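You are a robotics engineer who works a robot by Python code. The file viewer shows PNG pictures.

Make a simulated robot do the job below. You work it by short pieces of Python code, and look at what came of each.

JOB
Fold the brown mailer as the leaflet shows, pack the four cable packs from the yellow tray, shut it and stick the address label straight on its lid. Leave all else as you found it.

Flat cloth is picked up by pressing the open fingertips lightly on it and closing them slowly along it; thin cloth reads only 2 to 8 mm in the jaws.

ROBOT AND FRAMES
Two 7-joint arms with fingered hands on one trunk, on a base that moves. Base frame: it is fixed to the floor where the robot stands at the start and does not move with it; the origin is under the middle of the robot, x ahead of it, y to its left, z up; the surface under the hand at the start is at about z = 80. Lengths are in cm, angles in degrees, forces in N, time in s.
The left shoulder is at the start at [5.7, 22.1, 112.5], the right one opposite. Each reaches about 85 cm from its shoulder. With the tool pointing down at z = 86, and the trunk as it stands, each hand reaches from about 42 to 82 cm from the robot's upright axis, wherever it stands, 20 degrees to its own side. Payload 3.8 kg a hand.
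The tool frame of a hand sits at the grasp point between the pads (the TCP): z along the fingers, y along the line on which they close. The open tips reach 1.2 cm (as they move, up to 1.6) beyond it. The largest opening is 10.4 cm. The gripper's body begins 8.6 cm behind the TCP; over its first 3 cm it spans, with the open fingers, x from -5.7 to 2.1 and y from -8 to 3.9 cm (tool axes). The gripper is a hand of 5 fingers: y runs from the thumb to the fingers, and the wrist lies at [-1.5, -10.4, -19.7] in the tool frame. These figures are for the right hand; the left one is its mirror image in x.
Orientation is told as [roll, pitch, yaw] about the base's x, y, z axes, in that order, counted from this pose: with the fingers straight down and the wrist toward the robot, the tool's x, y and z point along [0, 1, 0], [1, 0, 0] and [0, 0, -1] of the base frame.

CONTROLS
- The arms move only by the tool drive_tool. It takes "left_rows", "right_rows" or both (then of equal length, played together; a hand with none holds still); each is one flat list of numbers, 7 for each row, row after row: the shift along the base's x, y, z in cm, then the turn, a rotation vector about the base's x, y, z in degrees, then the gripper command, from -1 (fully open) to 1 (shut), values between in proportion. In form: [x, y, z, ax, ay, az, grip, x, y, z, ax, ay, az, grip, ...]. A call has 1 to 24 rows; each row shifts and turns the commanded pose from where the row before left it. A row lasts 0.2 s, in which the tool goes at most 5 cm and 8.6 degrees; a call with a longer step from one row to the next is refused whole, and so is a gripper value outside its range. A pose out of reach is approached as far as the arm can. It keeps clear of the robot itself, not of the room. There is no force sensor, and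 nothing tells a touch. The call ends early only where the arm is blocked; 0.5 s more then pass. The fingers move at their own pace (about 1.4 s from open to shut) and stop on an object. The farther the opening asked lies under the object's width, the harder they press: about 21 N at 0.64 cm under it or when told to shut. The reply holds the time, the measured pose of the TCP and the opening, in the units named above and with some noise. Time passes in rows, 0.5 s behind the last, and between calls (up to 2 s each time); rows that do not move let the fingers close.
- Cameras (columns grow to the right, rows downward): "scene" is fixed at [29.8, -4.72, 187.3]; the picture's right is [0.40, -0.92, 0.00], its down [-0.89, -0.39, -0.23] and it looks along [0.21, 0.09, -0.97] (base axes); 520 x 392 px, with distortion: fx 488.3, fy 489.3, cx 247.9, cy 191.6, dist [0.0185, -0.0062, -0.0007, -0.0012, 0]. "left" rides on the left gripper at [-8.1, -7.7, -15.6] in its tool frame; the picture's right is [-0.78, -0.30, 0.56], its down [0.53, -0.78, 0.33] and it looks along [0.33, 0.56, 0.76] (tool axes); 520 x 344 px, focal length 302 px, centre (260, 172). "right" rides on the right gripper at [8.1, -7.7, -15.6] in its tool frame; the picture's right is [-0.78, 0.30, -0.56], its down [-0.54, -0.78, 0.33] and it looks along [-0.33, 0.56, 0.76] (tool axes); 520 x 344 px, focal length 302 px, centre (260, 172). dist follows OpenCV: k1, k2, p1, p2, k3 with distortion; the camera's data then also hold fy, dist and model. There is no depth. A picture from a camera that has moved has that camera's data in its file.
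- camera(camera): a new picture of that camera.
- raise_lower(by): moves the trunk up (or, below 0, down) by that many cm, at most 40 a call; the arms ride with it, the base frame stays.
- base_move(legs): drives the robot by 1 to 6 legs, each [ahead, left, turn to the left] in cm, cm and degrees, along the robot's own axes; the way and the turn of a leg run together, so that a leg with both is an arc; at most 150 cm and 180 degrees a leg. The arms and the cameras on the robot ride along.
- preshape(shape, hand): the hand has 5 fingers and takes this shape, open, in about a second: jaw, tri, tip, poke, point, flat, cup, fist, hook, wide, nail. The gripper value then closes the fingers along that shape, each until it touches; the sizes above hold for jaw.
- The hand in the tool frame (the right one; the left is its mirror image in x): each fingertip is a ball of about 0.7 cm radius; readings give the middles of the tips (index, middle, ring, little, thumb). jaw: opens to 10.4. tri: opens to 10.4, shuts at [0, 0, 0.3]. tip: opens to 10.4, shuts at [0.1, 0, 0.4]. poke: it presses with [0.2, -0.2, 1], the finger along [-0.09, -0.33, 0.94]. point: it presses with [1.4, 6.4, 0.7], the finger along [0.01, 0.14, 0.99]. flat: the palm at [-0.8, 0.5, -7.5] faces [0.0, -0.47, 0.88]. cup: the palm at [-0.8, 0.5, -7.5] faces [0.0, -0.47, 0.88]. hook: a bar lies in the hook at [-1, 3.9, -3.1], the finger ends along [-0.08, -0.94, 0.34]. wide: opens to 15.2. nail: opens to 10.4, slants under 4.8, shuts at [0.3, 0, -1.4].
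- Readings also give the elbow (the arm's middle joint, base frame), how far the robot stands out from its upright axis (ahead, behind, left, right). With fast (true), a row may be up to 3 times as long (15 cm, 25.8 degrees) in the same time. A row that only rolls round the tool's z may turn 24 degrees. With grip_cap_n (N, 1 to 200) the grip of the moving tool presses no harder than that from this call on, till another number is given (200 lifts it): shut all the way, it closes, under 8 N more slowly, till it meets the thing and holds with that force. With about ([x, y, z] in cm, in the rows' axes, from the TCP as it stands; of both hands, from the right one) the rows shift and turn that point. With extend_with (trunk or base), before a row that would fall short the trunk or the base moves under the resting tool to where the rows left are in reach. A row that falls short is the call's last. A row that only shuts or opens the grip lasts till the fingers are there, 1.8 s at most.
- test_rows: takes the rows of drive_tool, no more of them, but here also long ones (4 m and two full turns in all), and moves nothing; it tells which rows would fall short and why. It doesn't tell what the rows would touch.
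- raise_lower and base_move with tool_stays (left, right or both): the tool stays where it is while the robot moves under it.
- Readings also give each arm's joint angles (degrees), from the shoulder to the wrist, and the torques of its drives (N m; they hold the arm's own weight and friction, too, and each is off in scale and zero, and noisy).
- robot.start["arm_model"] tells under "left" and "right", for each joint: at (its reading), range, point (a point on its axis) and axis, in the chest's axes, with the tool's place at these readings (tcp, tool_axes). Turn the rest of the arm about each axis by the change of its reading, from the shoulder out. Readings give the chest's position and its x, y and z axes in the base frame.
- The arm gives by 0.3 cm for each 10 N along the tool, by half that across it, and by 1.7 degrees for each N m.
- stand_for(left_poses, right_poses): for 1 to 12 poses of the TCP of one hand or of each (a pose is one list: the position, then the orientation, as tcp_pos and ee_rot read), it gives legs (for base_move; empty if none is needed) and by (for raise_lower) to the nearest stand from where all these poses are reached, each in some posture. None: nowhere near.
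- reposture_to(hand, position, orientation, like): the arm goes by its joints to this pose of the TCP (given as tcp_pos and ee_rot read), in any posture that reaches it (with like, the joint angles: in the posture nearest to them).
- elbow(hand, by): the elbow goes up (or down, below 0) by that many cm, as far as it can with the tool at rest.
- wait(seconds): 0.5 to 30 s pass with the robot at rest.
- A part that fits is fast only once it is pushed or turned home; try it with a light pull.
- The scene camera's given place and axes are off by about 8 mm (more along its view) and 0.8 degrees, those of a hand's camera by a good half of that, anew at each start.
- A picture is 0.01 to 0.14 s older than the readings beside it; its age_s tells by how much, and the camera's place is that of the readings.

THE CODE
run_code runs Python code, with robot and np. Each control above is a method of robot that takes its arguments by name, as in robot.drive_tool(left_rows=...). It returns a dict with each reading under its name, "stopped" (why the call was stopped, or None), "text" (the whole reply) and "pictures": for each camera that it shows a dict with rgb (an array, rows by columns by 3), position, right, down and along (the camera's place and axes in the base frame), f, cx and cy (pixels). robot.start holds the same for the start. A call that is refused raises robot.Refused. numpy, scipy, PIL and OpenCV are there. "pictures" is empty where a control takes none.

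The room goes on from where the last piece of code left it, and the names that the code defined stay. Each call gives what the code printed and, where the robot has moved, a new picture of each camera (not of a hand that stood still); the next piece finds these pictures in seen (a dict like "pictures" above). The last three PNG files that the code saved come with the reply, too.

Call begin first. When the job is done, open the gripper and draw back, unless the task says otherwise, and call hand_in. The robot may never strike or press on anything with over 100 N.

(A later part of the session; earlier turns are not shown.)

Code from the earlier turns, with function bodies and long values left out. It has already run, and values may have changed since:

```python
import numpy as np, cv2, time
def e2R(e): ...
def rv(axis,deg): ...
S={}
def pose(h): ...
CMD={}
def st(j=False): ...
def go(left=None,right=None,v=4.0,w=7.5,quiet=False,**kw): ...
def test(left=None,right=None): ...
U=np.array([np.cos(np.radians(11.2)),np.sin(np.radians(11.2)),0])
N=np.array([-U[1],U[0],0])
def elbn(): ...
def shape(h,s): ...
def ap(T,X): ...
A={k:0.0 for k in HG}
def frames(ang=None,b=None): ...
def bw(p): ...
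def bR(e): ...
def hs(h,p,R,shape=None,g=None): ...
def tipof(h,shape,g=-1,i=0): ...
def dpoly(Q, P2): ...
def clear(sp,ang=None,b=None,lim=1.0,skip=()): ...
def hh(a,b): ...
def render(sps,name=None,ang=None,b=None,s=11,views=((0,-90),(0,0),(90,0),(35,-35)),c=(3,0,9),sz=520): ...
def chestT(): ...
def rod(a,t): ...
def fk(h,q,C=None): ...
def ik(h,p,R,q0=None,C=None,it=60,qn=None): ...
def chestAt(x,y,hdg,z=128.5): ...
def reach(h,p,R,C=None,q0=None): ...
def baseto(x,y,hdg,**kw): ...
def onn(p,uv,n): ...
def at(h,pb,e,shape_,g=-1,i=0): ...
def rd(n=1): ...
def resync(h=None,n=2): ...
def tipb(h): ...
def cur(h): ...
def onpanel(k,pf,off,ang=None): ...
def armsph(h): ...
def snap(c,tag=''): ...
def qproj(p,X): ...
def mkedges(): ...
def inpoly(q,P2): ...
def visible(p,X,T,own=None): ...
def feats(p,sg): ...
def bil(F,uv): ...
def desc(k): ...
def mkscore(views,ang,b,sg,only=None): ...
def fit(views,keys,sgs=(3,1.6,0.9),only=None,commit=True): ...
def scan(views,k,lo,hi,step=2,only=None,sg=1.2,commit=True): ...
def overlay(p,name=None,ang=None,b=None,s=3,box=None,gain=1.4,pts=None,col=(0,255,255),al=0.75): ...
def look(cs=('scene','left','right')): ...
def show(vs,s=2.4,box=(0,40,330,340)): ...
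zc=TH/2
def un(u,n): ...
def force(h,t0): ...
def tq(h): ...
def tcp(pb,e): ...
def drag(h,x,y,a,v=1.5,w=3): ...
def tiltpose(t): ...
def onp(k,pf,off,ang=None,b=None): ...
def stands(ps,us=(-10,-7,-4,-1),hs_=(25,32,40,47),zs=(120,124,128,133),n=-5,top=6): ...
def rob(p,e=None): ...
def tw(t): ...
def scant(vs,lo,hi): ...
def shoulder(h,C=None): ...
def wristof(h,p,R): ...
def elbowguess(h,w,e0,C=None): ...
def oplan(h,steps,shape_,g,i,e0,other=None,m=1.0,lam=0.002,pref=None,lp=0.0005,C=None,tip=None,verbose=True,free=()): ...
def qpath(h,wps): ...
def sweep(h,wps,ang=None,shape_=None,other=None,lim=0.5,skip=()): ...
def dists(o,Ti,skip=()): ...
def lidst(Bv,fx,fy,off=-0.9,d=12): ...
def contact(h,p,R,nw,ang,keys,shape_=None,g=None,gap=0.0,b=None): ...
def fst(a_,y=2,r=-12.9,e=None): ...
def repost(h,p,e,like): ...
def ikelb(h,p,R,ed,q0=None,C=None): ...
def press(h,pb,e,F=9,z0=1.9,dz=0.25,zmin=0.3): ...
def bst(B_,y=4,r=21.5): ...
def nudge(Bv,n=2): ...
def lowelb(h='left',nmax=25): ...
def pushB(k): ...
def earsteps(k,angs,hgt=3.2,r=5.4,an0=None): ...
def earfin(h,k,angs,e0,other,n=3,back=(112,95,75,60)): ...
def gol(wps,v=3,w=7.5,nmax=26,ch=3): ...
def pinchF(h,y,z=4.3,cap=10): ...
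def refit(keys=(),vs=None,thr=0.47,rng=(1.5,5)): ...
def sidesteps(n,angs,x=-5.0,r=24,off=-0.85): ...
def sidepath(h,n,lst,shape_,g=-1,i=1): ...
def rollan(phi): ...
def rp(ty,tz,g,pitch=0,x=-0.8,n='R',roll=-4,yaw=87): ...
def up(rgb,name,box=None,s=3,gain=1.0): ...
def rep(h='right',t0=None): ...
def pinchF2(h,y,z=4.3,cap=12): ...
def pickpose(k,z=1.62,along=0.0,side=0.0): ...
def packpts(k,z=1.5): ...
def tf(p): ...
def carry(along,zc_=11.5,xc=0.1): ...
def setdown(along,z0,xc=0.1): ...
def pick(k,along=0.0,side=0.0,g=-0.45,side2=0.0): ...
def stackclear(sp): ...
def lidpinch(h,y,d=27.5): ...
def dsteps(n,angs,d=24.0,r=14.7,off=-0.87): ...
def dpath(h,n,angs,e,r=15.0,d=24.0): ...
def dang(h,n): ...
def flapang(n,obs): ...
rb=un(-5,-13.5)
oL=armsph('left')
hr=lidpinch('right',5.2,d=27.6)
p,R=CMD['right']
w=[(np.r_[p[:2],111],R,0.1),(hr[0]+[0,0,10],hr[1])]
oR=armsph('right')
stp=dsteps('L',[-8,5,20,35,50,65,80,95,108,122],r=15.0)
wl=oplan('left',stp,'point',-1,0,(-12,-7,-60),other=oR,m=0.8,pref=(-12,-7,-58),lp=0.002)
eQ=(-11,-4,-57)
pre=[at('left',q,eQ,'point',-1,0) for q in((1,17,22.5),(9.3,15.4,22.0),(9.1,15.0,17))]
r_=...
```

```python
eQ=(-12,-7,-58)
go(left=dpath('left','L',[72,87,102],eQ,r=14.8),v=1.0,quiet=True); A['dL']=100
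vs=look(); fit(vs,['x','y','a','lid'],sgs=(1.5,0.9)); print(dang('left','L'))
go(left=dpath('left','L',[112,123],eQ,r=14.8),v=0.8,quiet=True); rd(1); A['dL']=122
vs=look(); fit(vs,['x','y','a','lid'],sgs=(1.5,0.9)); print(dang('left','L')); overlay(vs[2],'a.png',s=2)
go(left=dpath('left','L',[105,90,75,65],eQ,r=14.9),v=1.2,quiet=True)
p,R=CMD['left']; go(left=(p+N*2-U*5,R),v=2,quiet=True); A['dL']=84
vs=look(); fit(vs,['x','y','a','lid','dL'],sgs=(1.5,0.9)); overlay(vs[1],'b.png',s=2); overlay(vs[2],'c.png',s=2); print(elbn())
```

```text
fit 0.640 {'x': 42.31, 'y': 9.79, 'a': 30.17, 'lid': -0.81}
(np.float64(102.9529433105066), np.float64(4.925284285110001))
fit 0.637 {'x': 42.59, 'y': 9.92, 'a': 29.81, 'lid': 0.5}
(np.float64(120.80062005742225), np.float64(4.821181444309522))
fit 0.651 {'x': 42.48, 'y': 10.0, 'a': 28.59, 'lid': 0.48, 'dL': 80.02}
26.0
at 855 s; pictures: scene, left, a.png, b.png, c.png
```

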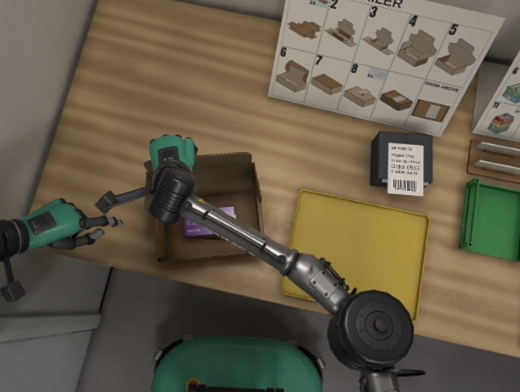

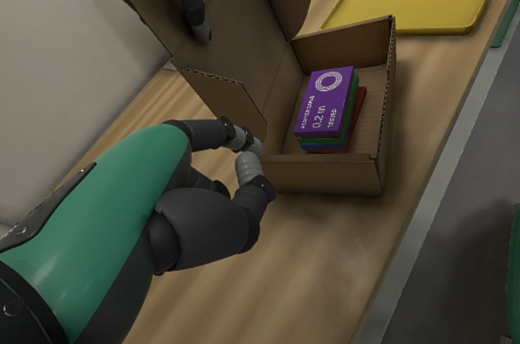

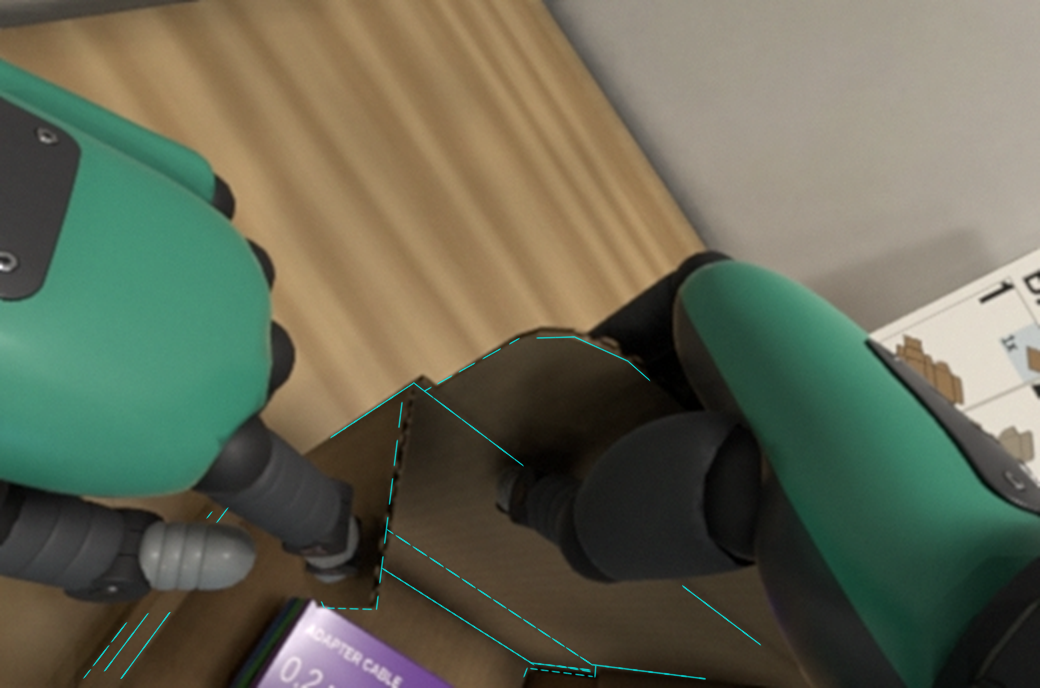

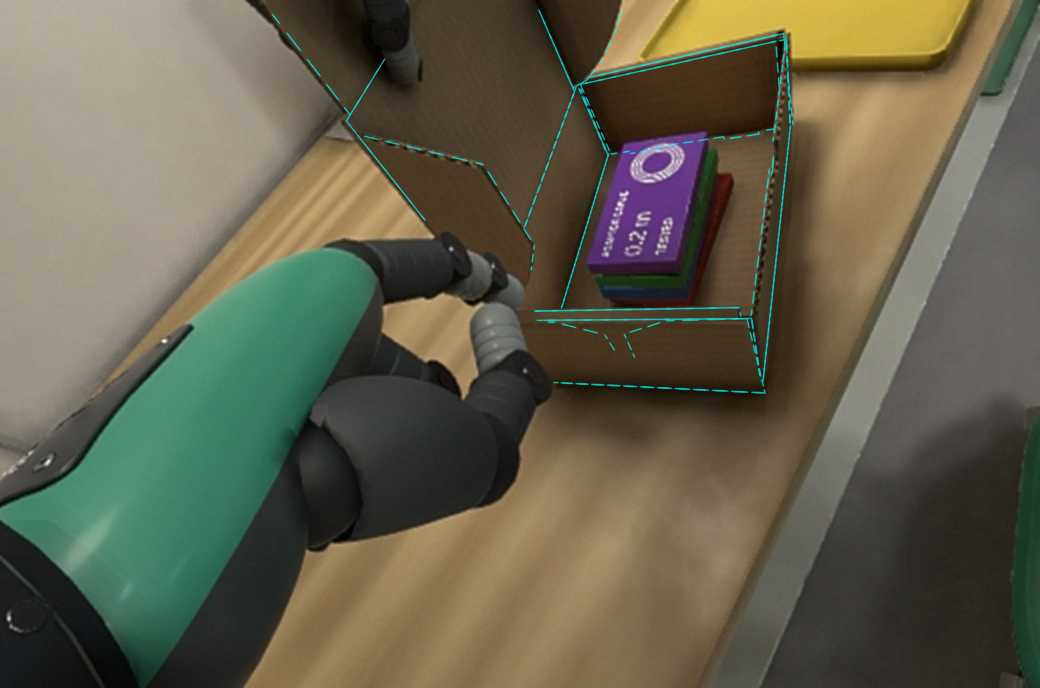

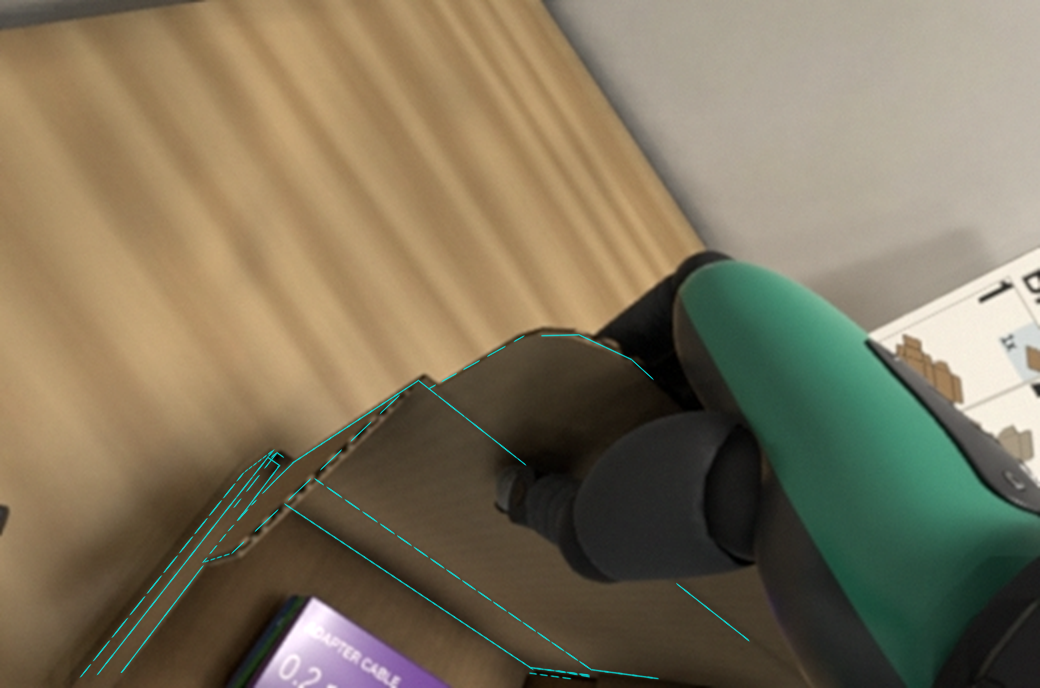

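```python
go(left=dpath('left','L',[62,80,100,115,127],eQ,r=14.8),v=1.2,quiet=True); rd(1); print(dang('left','L'))
go(left=dpath('left','L',[105,90,75,65],eQ,r=14.9),v=1.2,quiet=True)
gol([at('left',(-1,21,15),(-5,-12,-55),'point',-1,0)]); A['dL']=85
vs=look(); fit(vs,['x','y','a','lid','dL'],sgs=(1.5,0.9)); overlay(vs[2],'c.png',s=2)
oL=armsph('left')
def tuckpose(al,th,pitch,y=0.8,d=33.0):
    an={'lid':th,'tuck':al}; R=bR(rv([0,1,0],pitch)@e2R((0,0,5.8))); q=bw(onp('tuck',(d,y),0,an))
    return q-R@np.array([0.2,-0.05,0.33]),R
TS=[(0,0.5,1.5),(6,1,-14),(14,2,-28),(24,3,-42),(36,4,-55),(48,4,-66),(60,4,-76),(72,3,-84),(84,2,-89),(95,1,-92),(105,0,-93)]
wt=[tuckpose(*t) for t in TS]
for t,q in zip(TS,wt):
    sp=hs('right',*q,'jaw',1); print(t,clear(sp,{'lid':t[1],'tuck':t[0]},lim=1.5,skip=('tuck',)),hh(sp,oL)[2],reach('right',*q))
test(right=wt)
```

```text
(np.float64(123.92125124183745), np.float64(4.773268284647535))
left at [-3.62 27.01 13.53] err [-0.29  0.08 -0.02] elbn 25.2 max 25.6
fit 0.624 {'x': 42.25, 'y': 10.18, 'a': 27.88, 'lid': 0.82, 'dL': 85.42}
(0, 0.5, 1.5) {} 23.06 e 0.0 q [ 84.   6. -83.  70.  53. -70.  53.] elb [ 35. -25. 125.] n -31
(6, 1, -14) {} 21.79 e 0.0 q [ 84.  13. -89.  86.  35. -67.  70.] elb [ 35. -28. 124.] n -34
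(14, 2, -28) {} 20.16 e 0.0 q [ 82.  17. -95.  96.  14. -68.  84.] elb [ 36. -30. 123.] n -36
(24, 3, -42) {} 18.96 e 0.0 q [  78.   18. -100.  101.   -8.  -73.   95.] elb [ 35. -31. 121.] n -37
(36, 4, -55) {} 18.21 e 0.0 q [  74.   17. -106.  100.  -27.  -79.  103.] elb [ 34. -30. 119.] n -37
(48, 4, -66) {} 17.44 e 0.0 q [  70.   15. -110.   95.  -42.  -84.  109.] elb [ 34. -30. 117.] n -36
(60, 4, -76) {} 16.68 e 0.0 q [  66.   11. -114.   88.  -53.  -89.  114.] elb [ 32. -29. 115.] n -34
(72, 3, -84) {} 15.81 e 0.0 q [  63.    8. -116.   78.  -61.  -93.  119.] elb [ 31. -27. 113.] n -33
(84, 2, -89) {} 15.37 e 0.0 q [  60.    5. -117.   70.  -66.  -96.  123.] elb [ 30. -26. 112.] n -31
(95, 1, -92) {} 15.14 e 0.0 q [  57.    2. -117.   63.  -68.  -97.  126.] elb [ 29. -25. 111.] n -30
(105, 0, -93) {} 15.03 e 0.0 q [  56.    1. -117.   58.  -69.  -97.  128.] elb [ 28. -24. 110.] n -29
every row is in reach
right fingertips at the last pose, as now bent (base frame): [[44.4, 12.5, 100.7], [45.1, 11.2, 100.7], [45.6, 9.6, 100.7], [45.2, 7.5, 100.6], [44.6, 12.1, 99.5]]
at 862 s; pictures: scene, left, c.png
```

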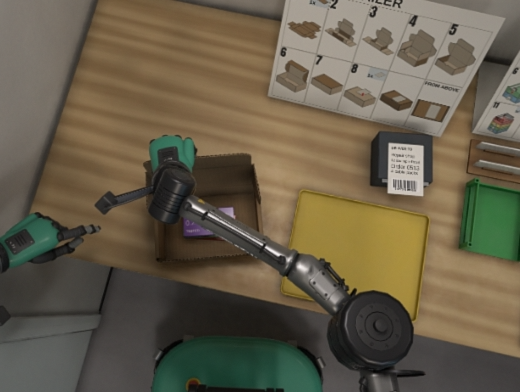

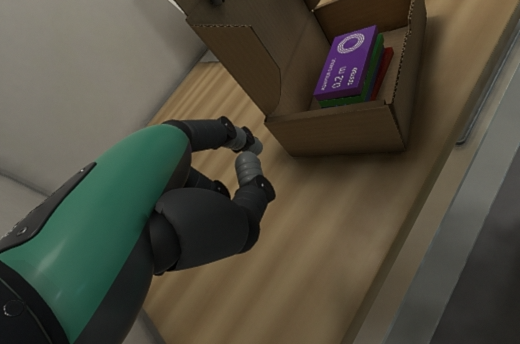

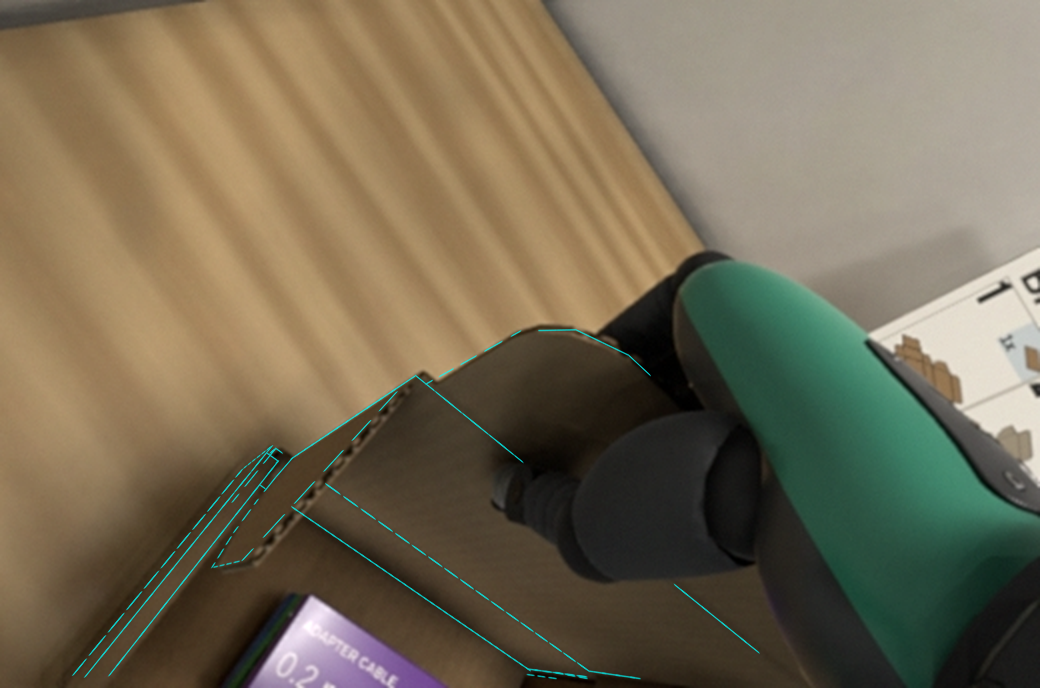

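```python
gol([at('left',(2,21,22),(-5,-20,-55),'point',-1,0)])
go(right=(None,None,0.45),quiet=True)
vs=refit(['lid','tuck'])
q=tuckpose(A['tuck'],A['lid'],90-A['B']-A['lid']); go(right=q,v=2,quiet=True)
go(right=(None,None,1),quiet=True,grip_cap_n=200); print(S['right_fingertips']); t0=tq('right')
vs=refit(['lid','tuck']); wt=[tuckpose(*t) for t in TS]
for q in wt[1:5]:
    go(right=q,v=0.8,w=5,quiet=True); print(force('right',t0),S['right_finger_gap'])
A.update(tuck=36,lid=4); vs=refit(['lid','tuck']); show(vs); print(S['right_fingertips'])
```

```text
left at [-0.15 26.72 19.88] err [0.03 0.17 0.16] elbn 26.7 max 26.7
fit 0.658 {'x': 42.26, 'y': 10.12, 'a': 27.91, 'lid': 0.64, 'tuck': -1.97}
u 43.4 n 1.7 a 27.9 score 0.66
[[0.8, 0.52, 0.51], [-1.11, 0.37, 0.29], [-2.8, 0.22, 0.17], [-4.26, 0.22, -1.14], [0.22, -0.78, 0.31]]
fit 0.670 {'x': 42.28, 'y': 10.15, 'a': 28.65, 'lid': 0.28, 'tuck': -1.08}
u 43.4 n 1.7 a 28.6 score 0.67
[-0.28  0.25 -0.63] 0.0
[-0.2   0.14 -2.11] 0.0
[ 1.66  3.98 -2.37] 0.0
[ 5.63  7.26 -3.76] 0.0
fit 0.701 {'x': 43.23, 'y': 10.93, 'a': 22.74, 'lid': 10.87, 'tuck': 25.03}
u 44.5 n 2.3 a 22.7 score 0.70
[[0.53, 0.55, 0.49], [-1.11, 0.37, 0.29], [-2.74, 0.18, 0.07], [-4.31, 0.31, -1.18], [-0.04, -0.79, 0.35]]
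at 872 s; pictures: scene, right, left, a.png, b.png, c.png
```

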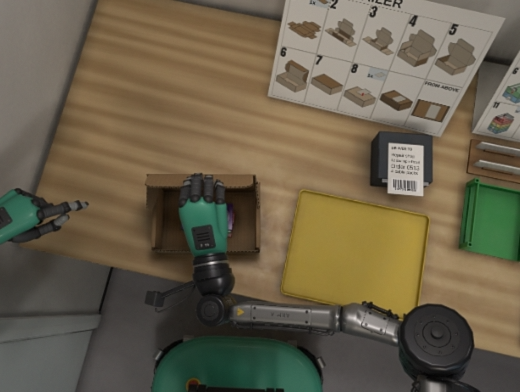

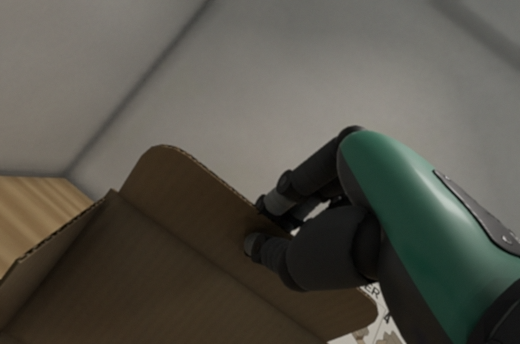

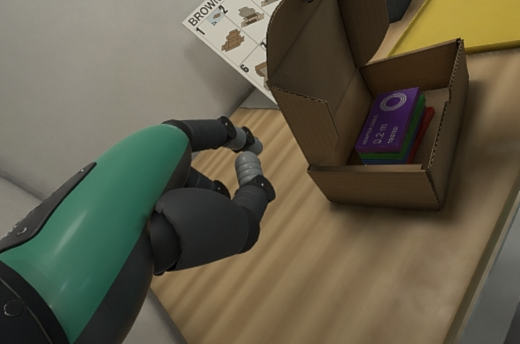

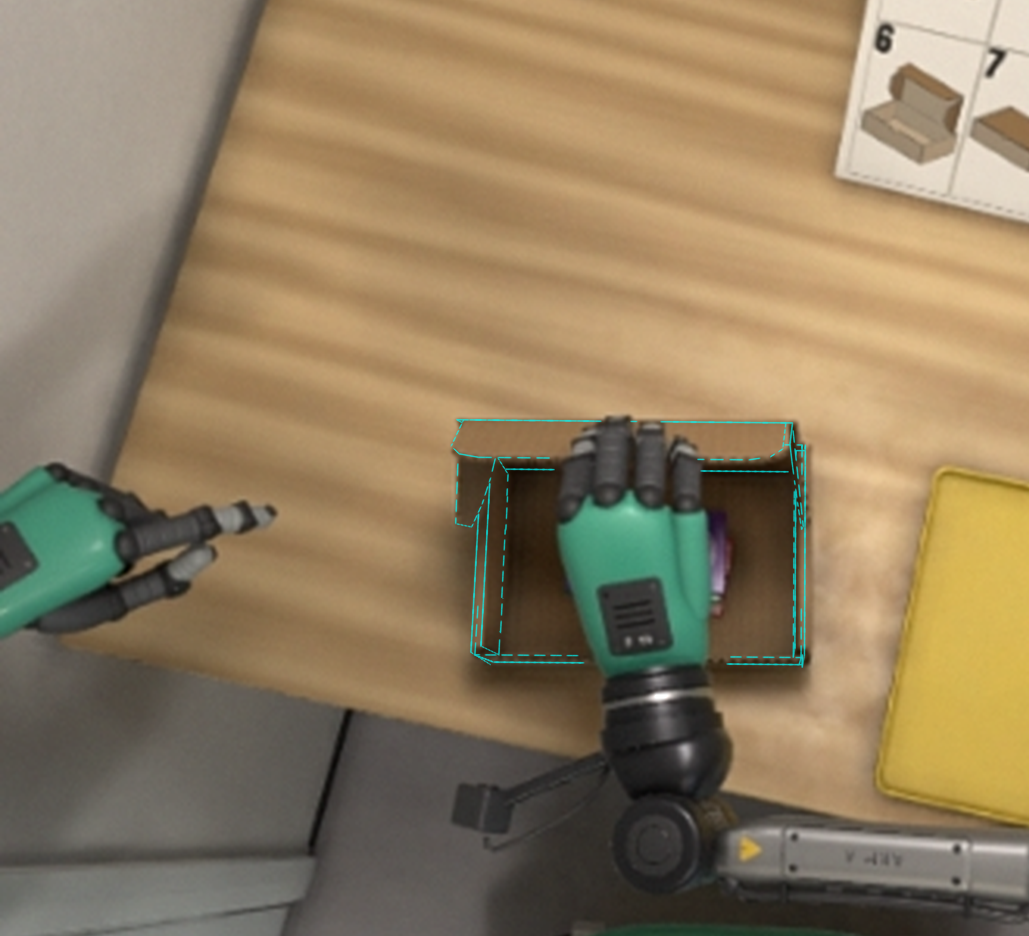

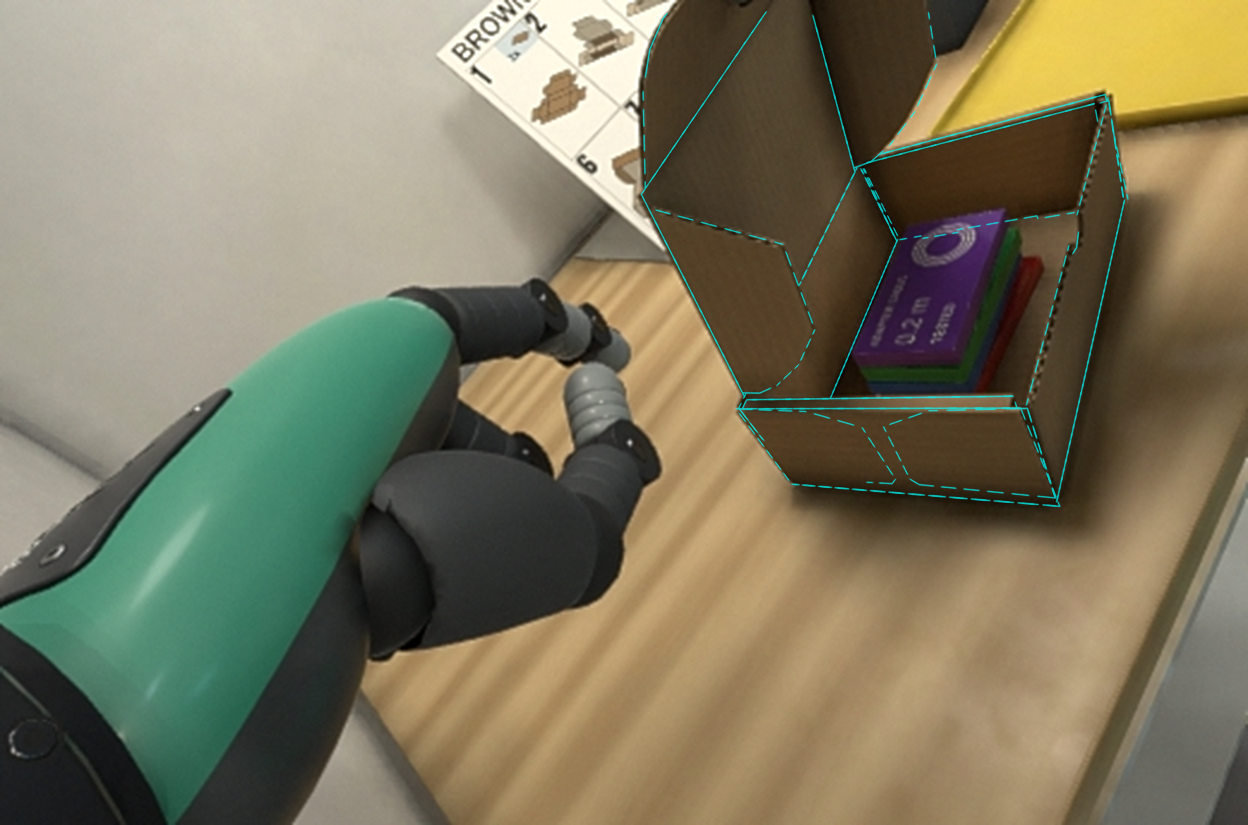

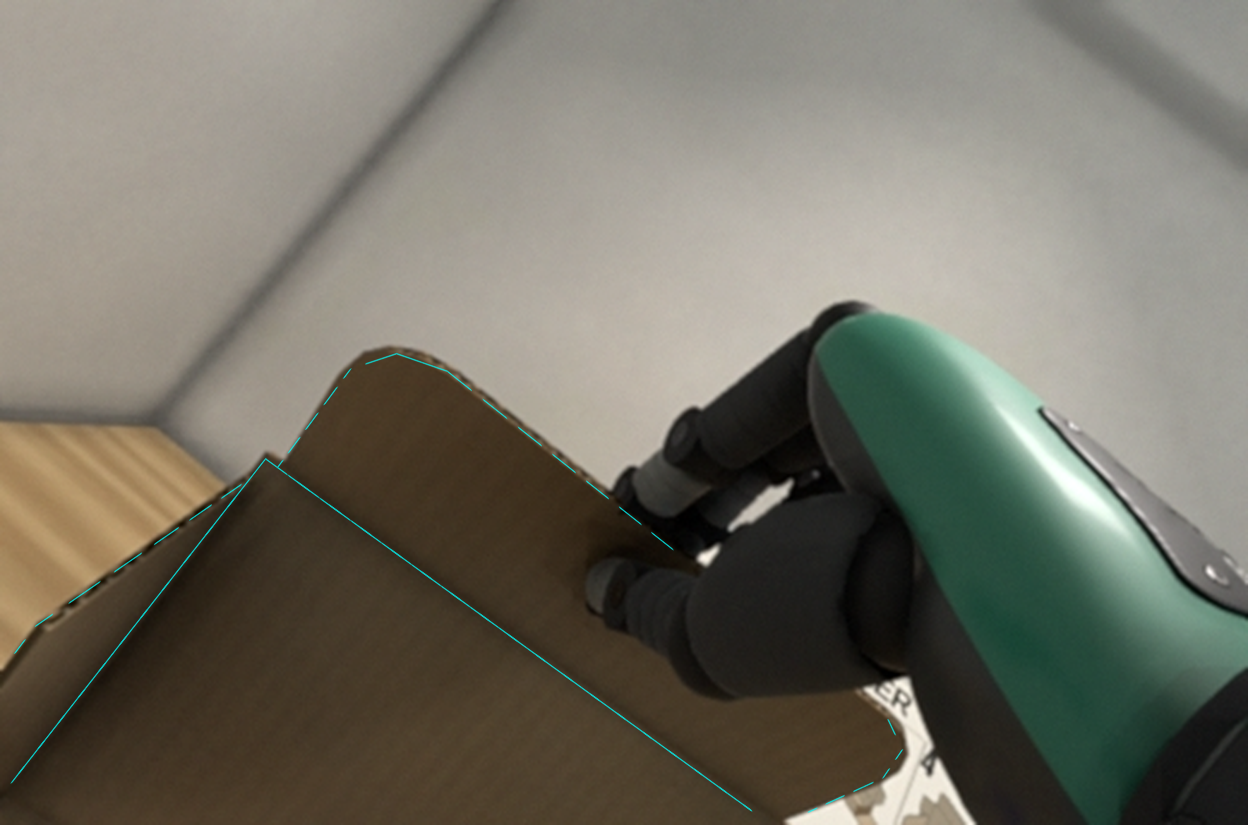

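```python
p,R=CMD['right']; qt=ap(np.linalg.inv(frames()['tuck']),p+R@np.array([0.2,-0.05,0.33])); print(qt)
dP,yP=qt[0],qt[1]
TS2=[(28,10,-38),(36,8,-38),(46,6,-42),(56,5,-50)]
t0=tq('right')
for t in TS2:
    go(right=tuckpose(*t,y=yP,d=dP),v=0.7,w=5,quiet=True); print(force('right',t0))
A.update(tuck=55,lid=6); vs=refit(['lid','tuck']); show(vs); print(S['right_fingertips'])
p,R=pose('right'); print(ap(np.linalg.inv(frames()['tuck']),p+R@np.array([0.2,-0.05,0.33])))
```

```text
[32.91  0.83  0.07]
[-0.61 -1.48  5.16]
[-1.48 -2.7   7.85]
[-2.18 -3.88 11.83]
[-1.8  -2.96 10.77]
fit 0.671 {'x': 43.56, 'y': 10.99, 'a': 22.17, 'lid': 8.51, 'tuck': 55.86}
u 44.9 n 2.3 a 22.2 score 0.67
[[0.56, 0.52, 0.45], [-1.15, 0.45, 0.34], [-2.81, 0.31, 0.01], [-4.32, 0.18, -1.27], [-0.07, -0.73, 0.26]]
[32.77  0.93 -0.76]
at 876 s; pictures: scene, right, a.png, b.png, c.png
```

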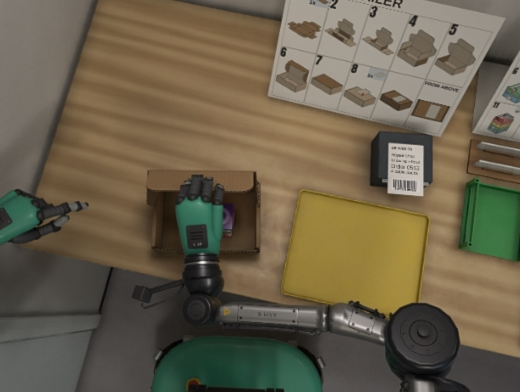

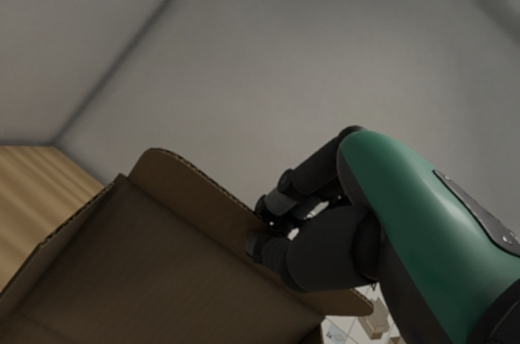

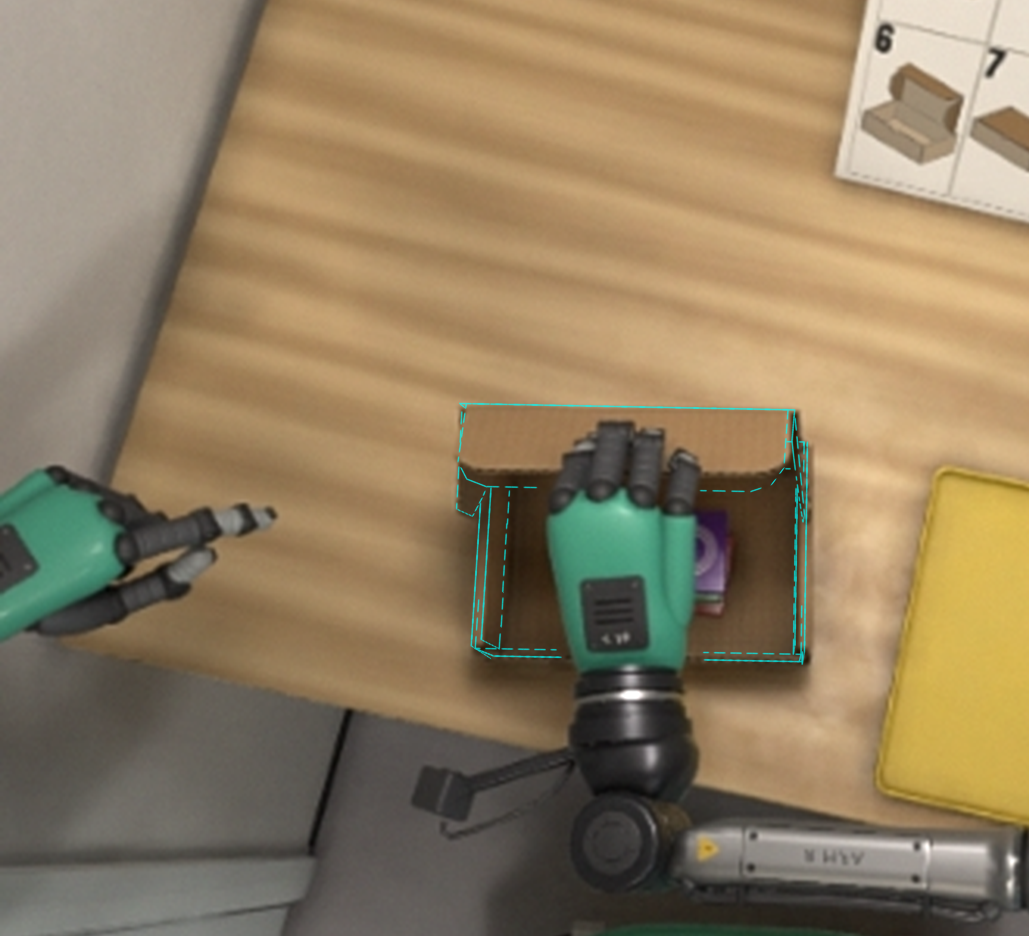

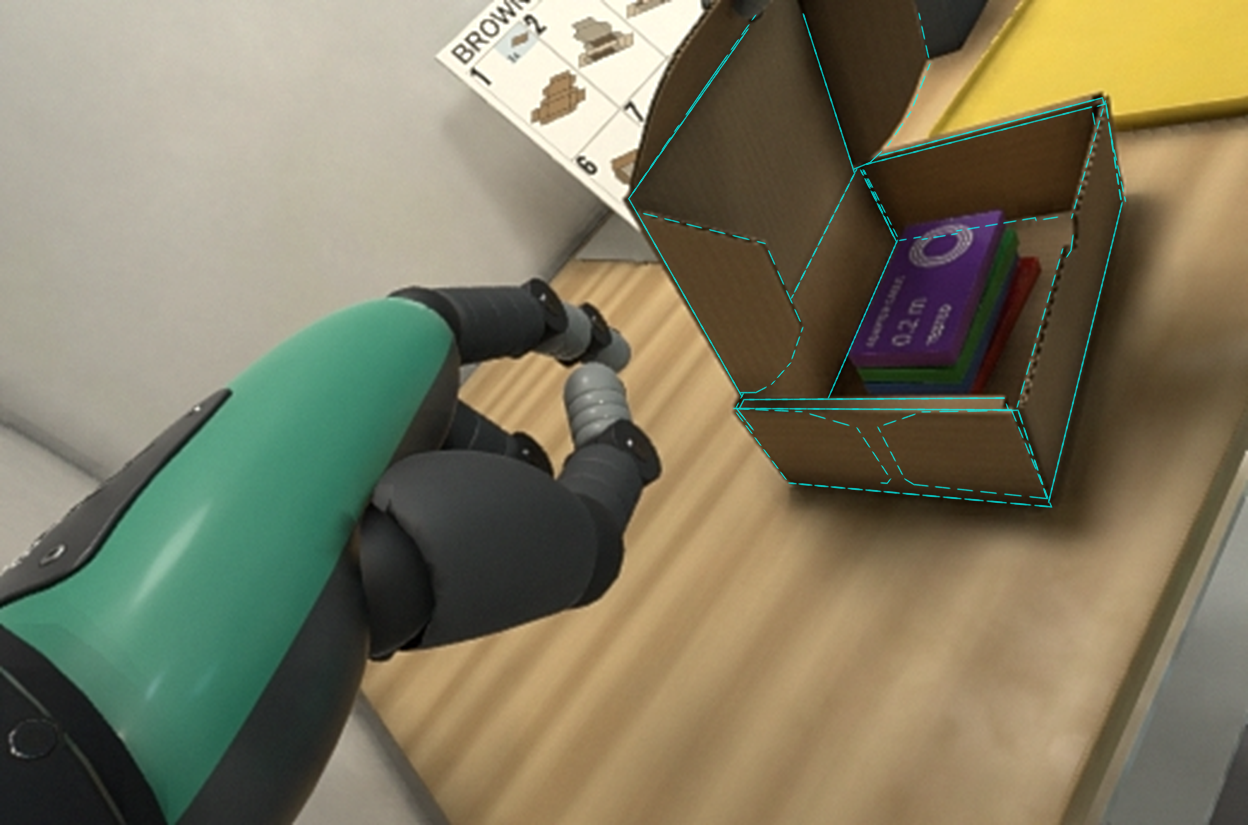

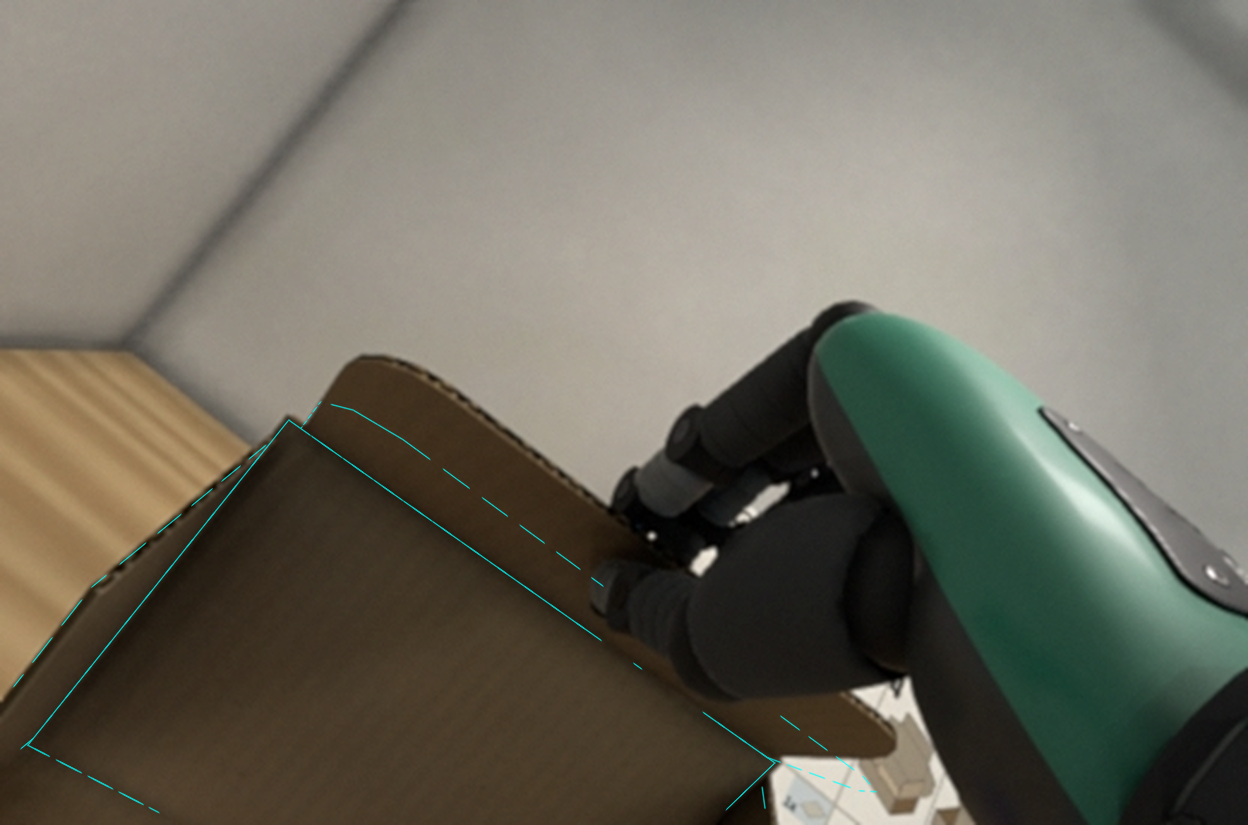

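```python
def tang():
    p,R=pose('right'); q=ap(np.linalg.inv(frames()['lid']),p+R@np.array([0.2,-0.05,0.33])); x=q[0]-28.14; z=q[2]-zc
    return np.degrees(np.arctan2(z,x)),np.hypot(x,z)+28.14,q[1]
A['tuck'],dP,yP=tang(); print(A['tuck'],dP,yP)
for t in [(56,6,-55),(66,5,-62),(76,5,-72),(88,4,-82)]:
    go(right=tuckpose(*t,y=yP,d=dP),v=0.7,w=5,quiet=True); print(force('right',t0))
A.update(tuck=82,lid=6); vs=refit(['lid']); A['tuck'],dP,yP=tang(); print(A['tuck'],dP,yP); show(vs); print(S['right_fingertips'])
```

```text
44.86913843926986 32.859245568734586 0.9269639139271719
[-0.76 -0.78  8.72]
[-0.64  0.55  8.21]
[0.04 1.03 7.84]
[1.38 2.57 7.65]
fit 0.694 {'x': 43.55, 'y': 11.02, 'a': 22.56, 'lid': 4.05}
u 44.9 n 2.4 a 22.6 score 0.69
85.17303165772981 32.75748764550719 0.9116119902050421
[[0.56, 0.52, 0.45], [-1.15, 0.45, 0.34], [-2.72, 0.27, 0.03], [-4.23, 0.04, -1.31], [-0.07, -0.73, 0.26]]
at 879 s; pictures: scene, right, a.png, b.png, c.png
```

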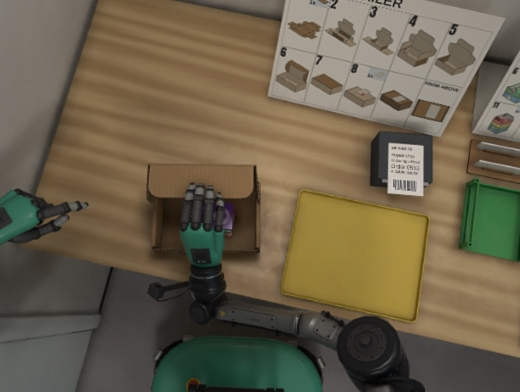

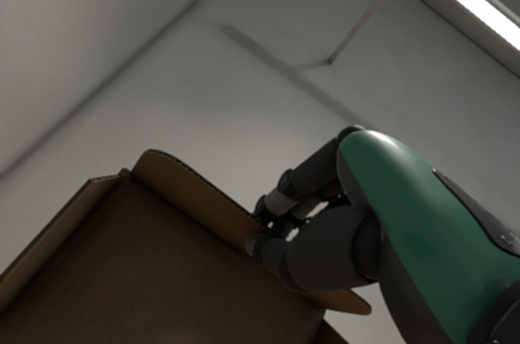

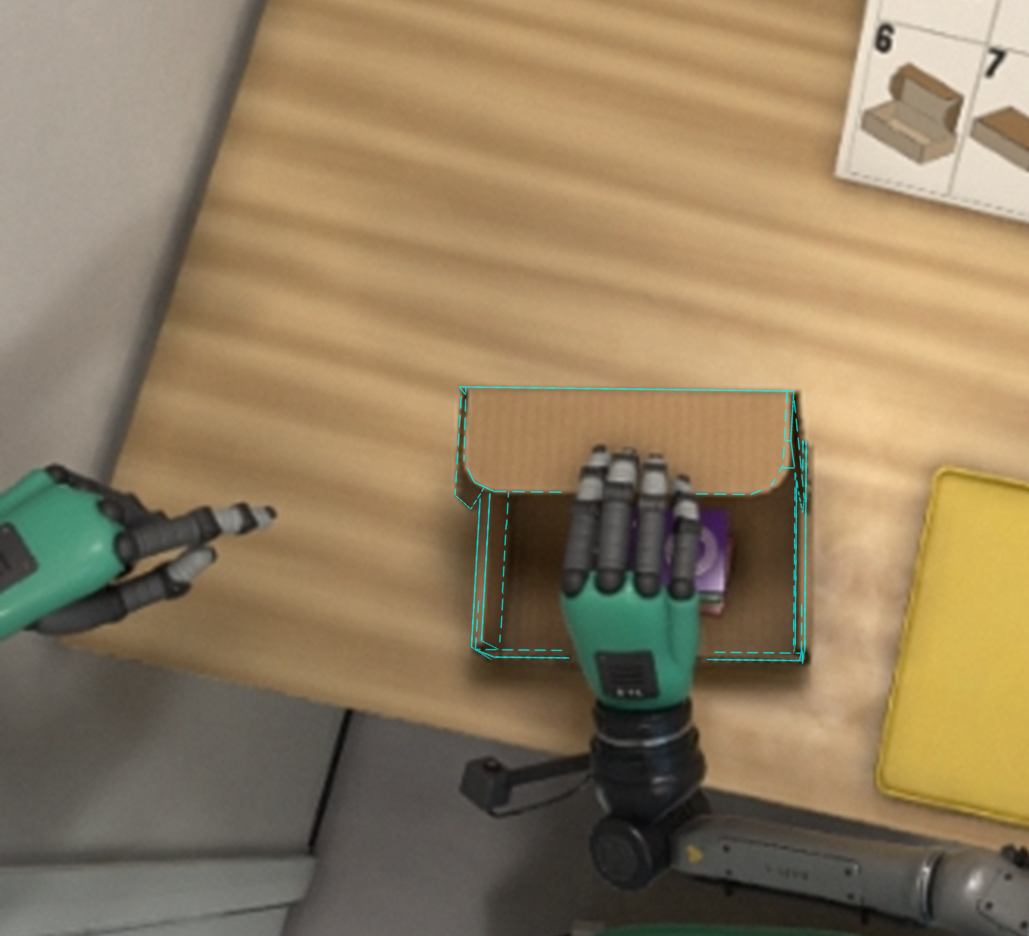

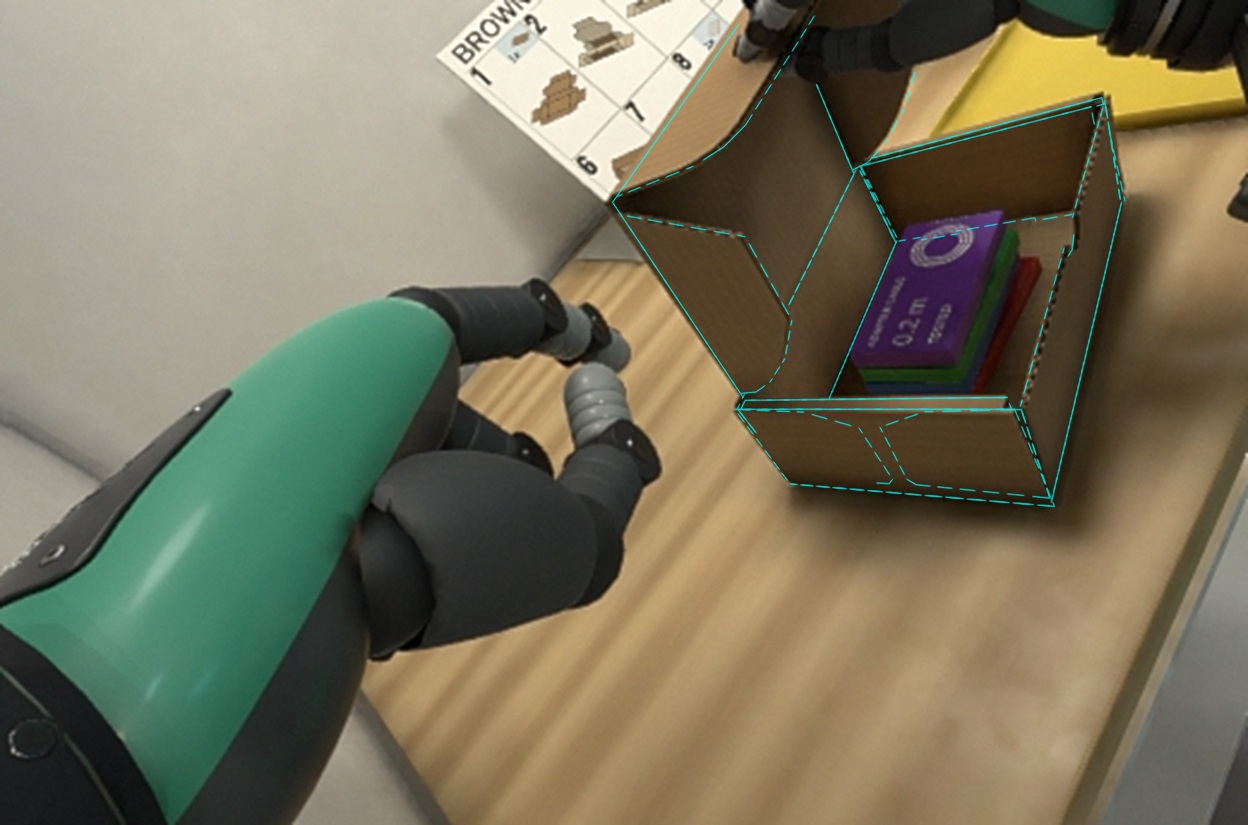

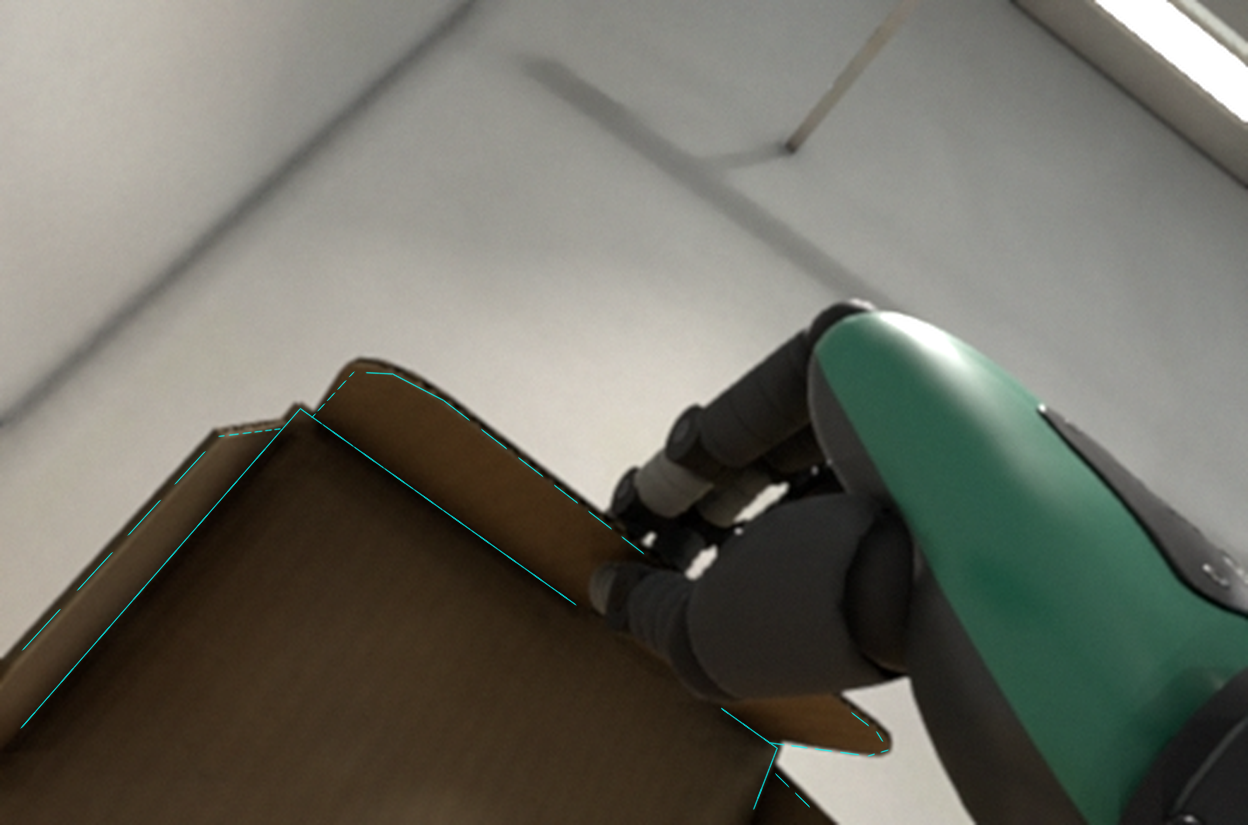

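```python
T3=[(96,3,-87),(105,2,-90),(113,1,-91)]
w=[tuckpose(*t,y=yP,d=dP) for t in T3]
print(clear(hs('right',*w[-1],'jaw',1),{'tuck':112,'lid':1},lim=4,skip=('tuck',)), reach('right',*w[-1]))
for q in w:
    go(right=q,v=0.7,w=5,quiet=True); print(force('right',t0))
rd(1); A.update(tuck=108,lid=3); vs=refit(['lid']); A['tuck'],dP,yP=tang(); print(A['tuck'],dP,yP); overlay(vs[1],'a.png',s=2)
w=[tuckpose(*t,y=yP,d=dP) for t in [(98,2,-88),(86,2,-82),(75,2,-75)]]
go(right=w,v=0.8,w=5,quiet=True); go(right=(None,None,0.4),quiet=True)
p,R=CMD['right']; go(right=(p-R[:,2]*5,R),v=1.5,quiet=True)
A.update(tuck=72,lid=2); vs=refit(['lid','tuck']); overlay(vs[1],'b.png',s=2); overlay(vs[2],'c.png',s=2)
```

```text
{'F': ('wrist', 2.74), 'lid': ('thumb3', 3.32), 'table': ('wrist', 3.02)} e 0.0 q [  56.   -4. -117.   51.  -63.  -97.  128.] elb [ 27. -22. 110.] n -27
[0.91 2.91 7.79]
[0.1  3.14 8.93]
[1.12 2.15 9.99]
fit 0.690 {'x': 43.58, 'y': 10.95, 'a': 22.02, 'lid': -0.32}
u 44.9 n 2.3 a 22.0 score 0.69
110.9732036690684 33.12982485011983 0.9359638673589439
fit 0.716 {'x': 43.55, 'y': 10.89, 'a': 22.26, 'lid': 2.32, 'tuck': 71.61}
u 44.8 n 2.2 a 22.3 score 0.72
at 887 s; pictures: scene, right, a.png, b.png, c.png
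```

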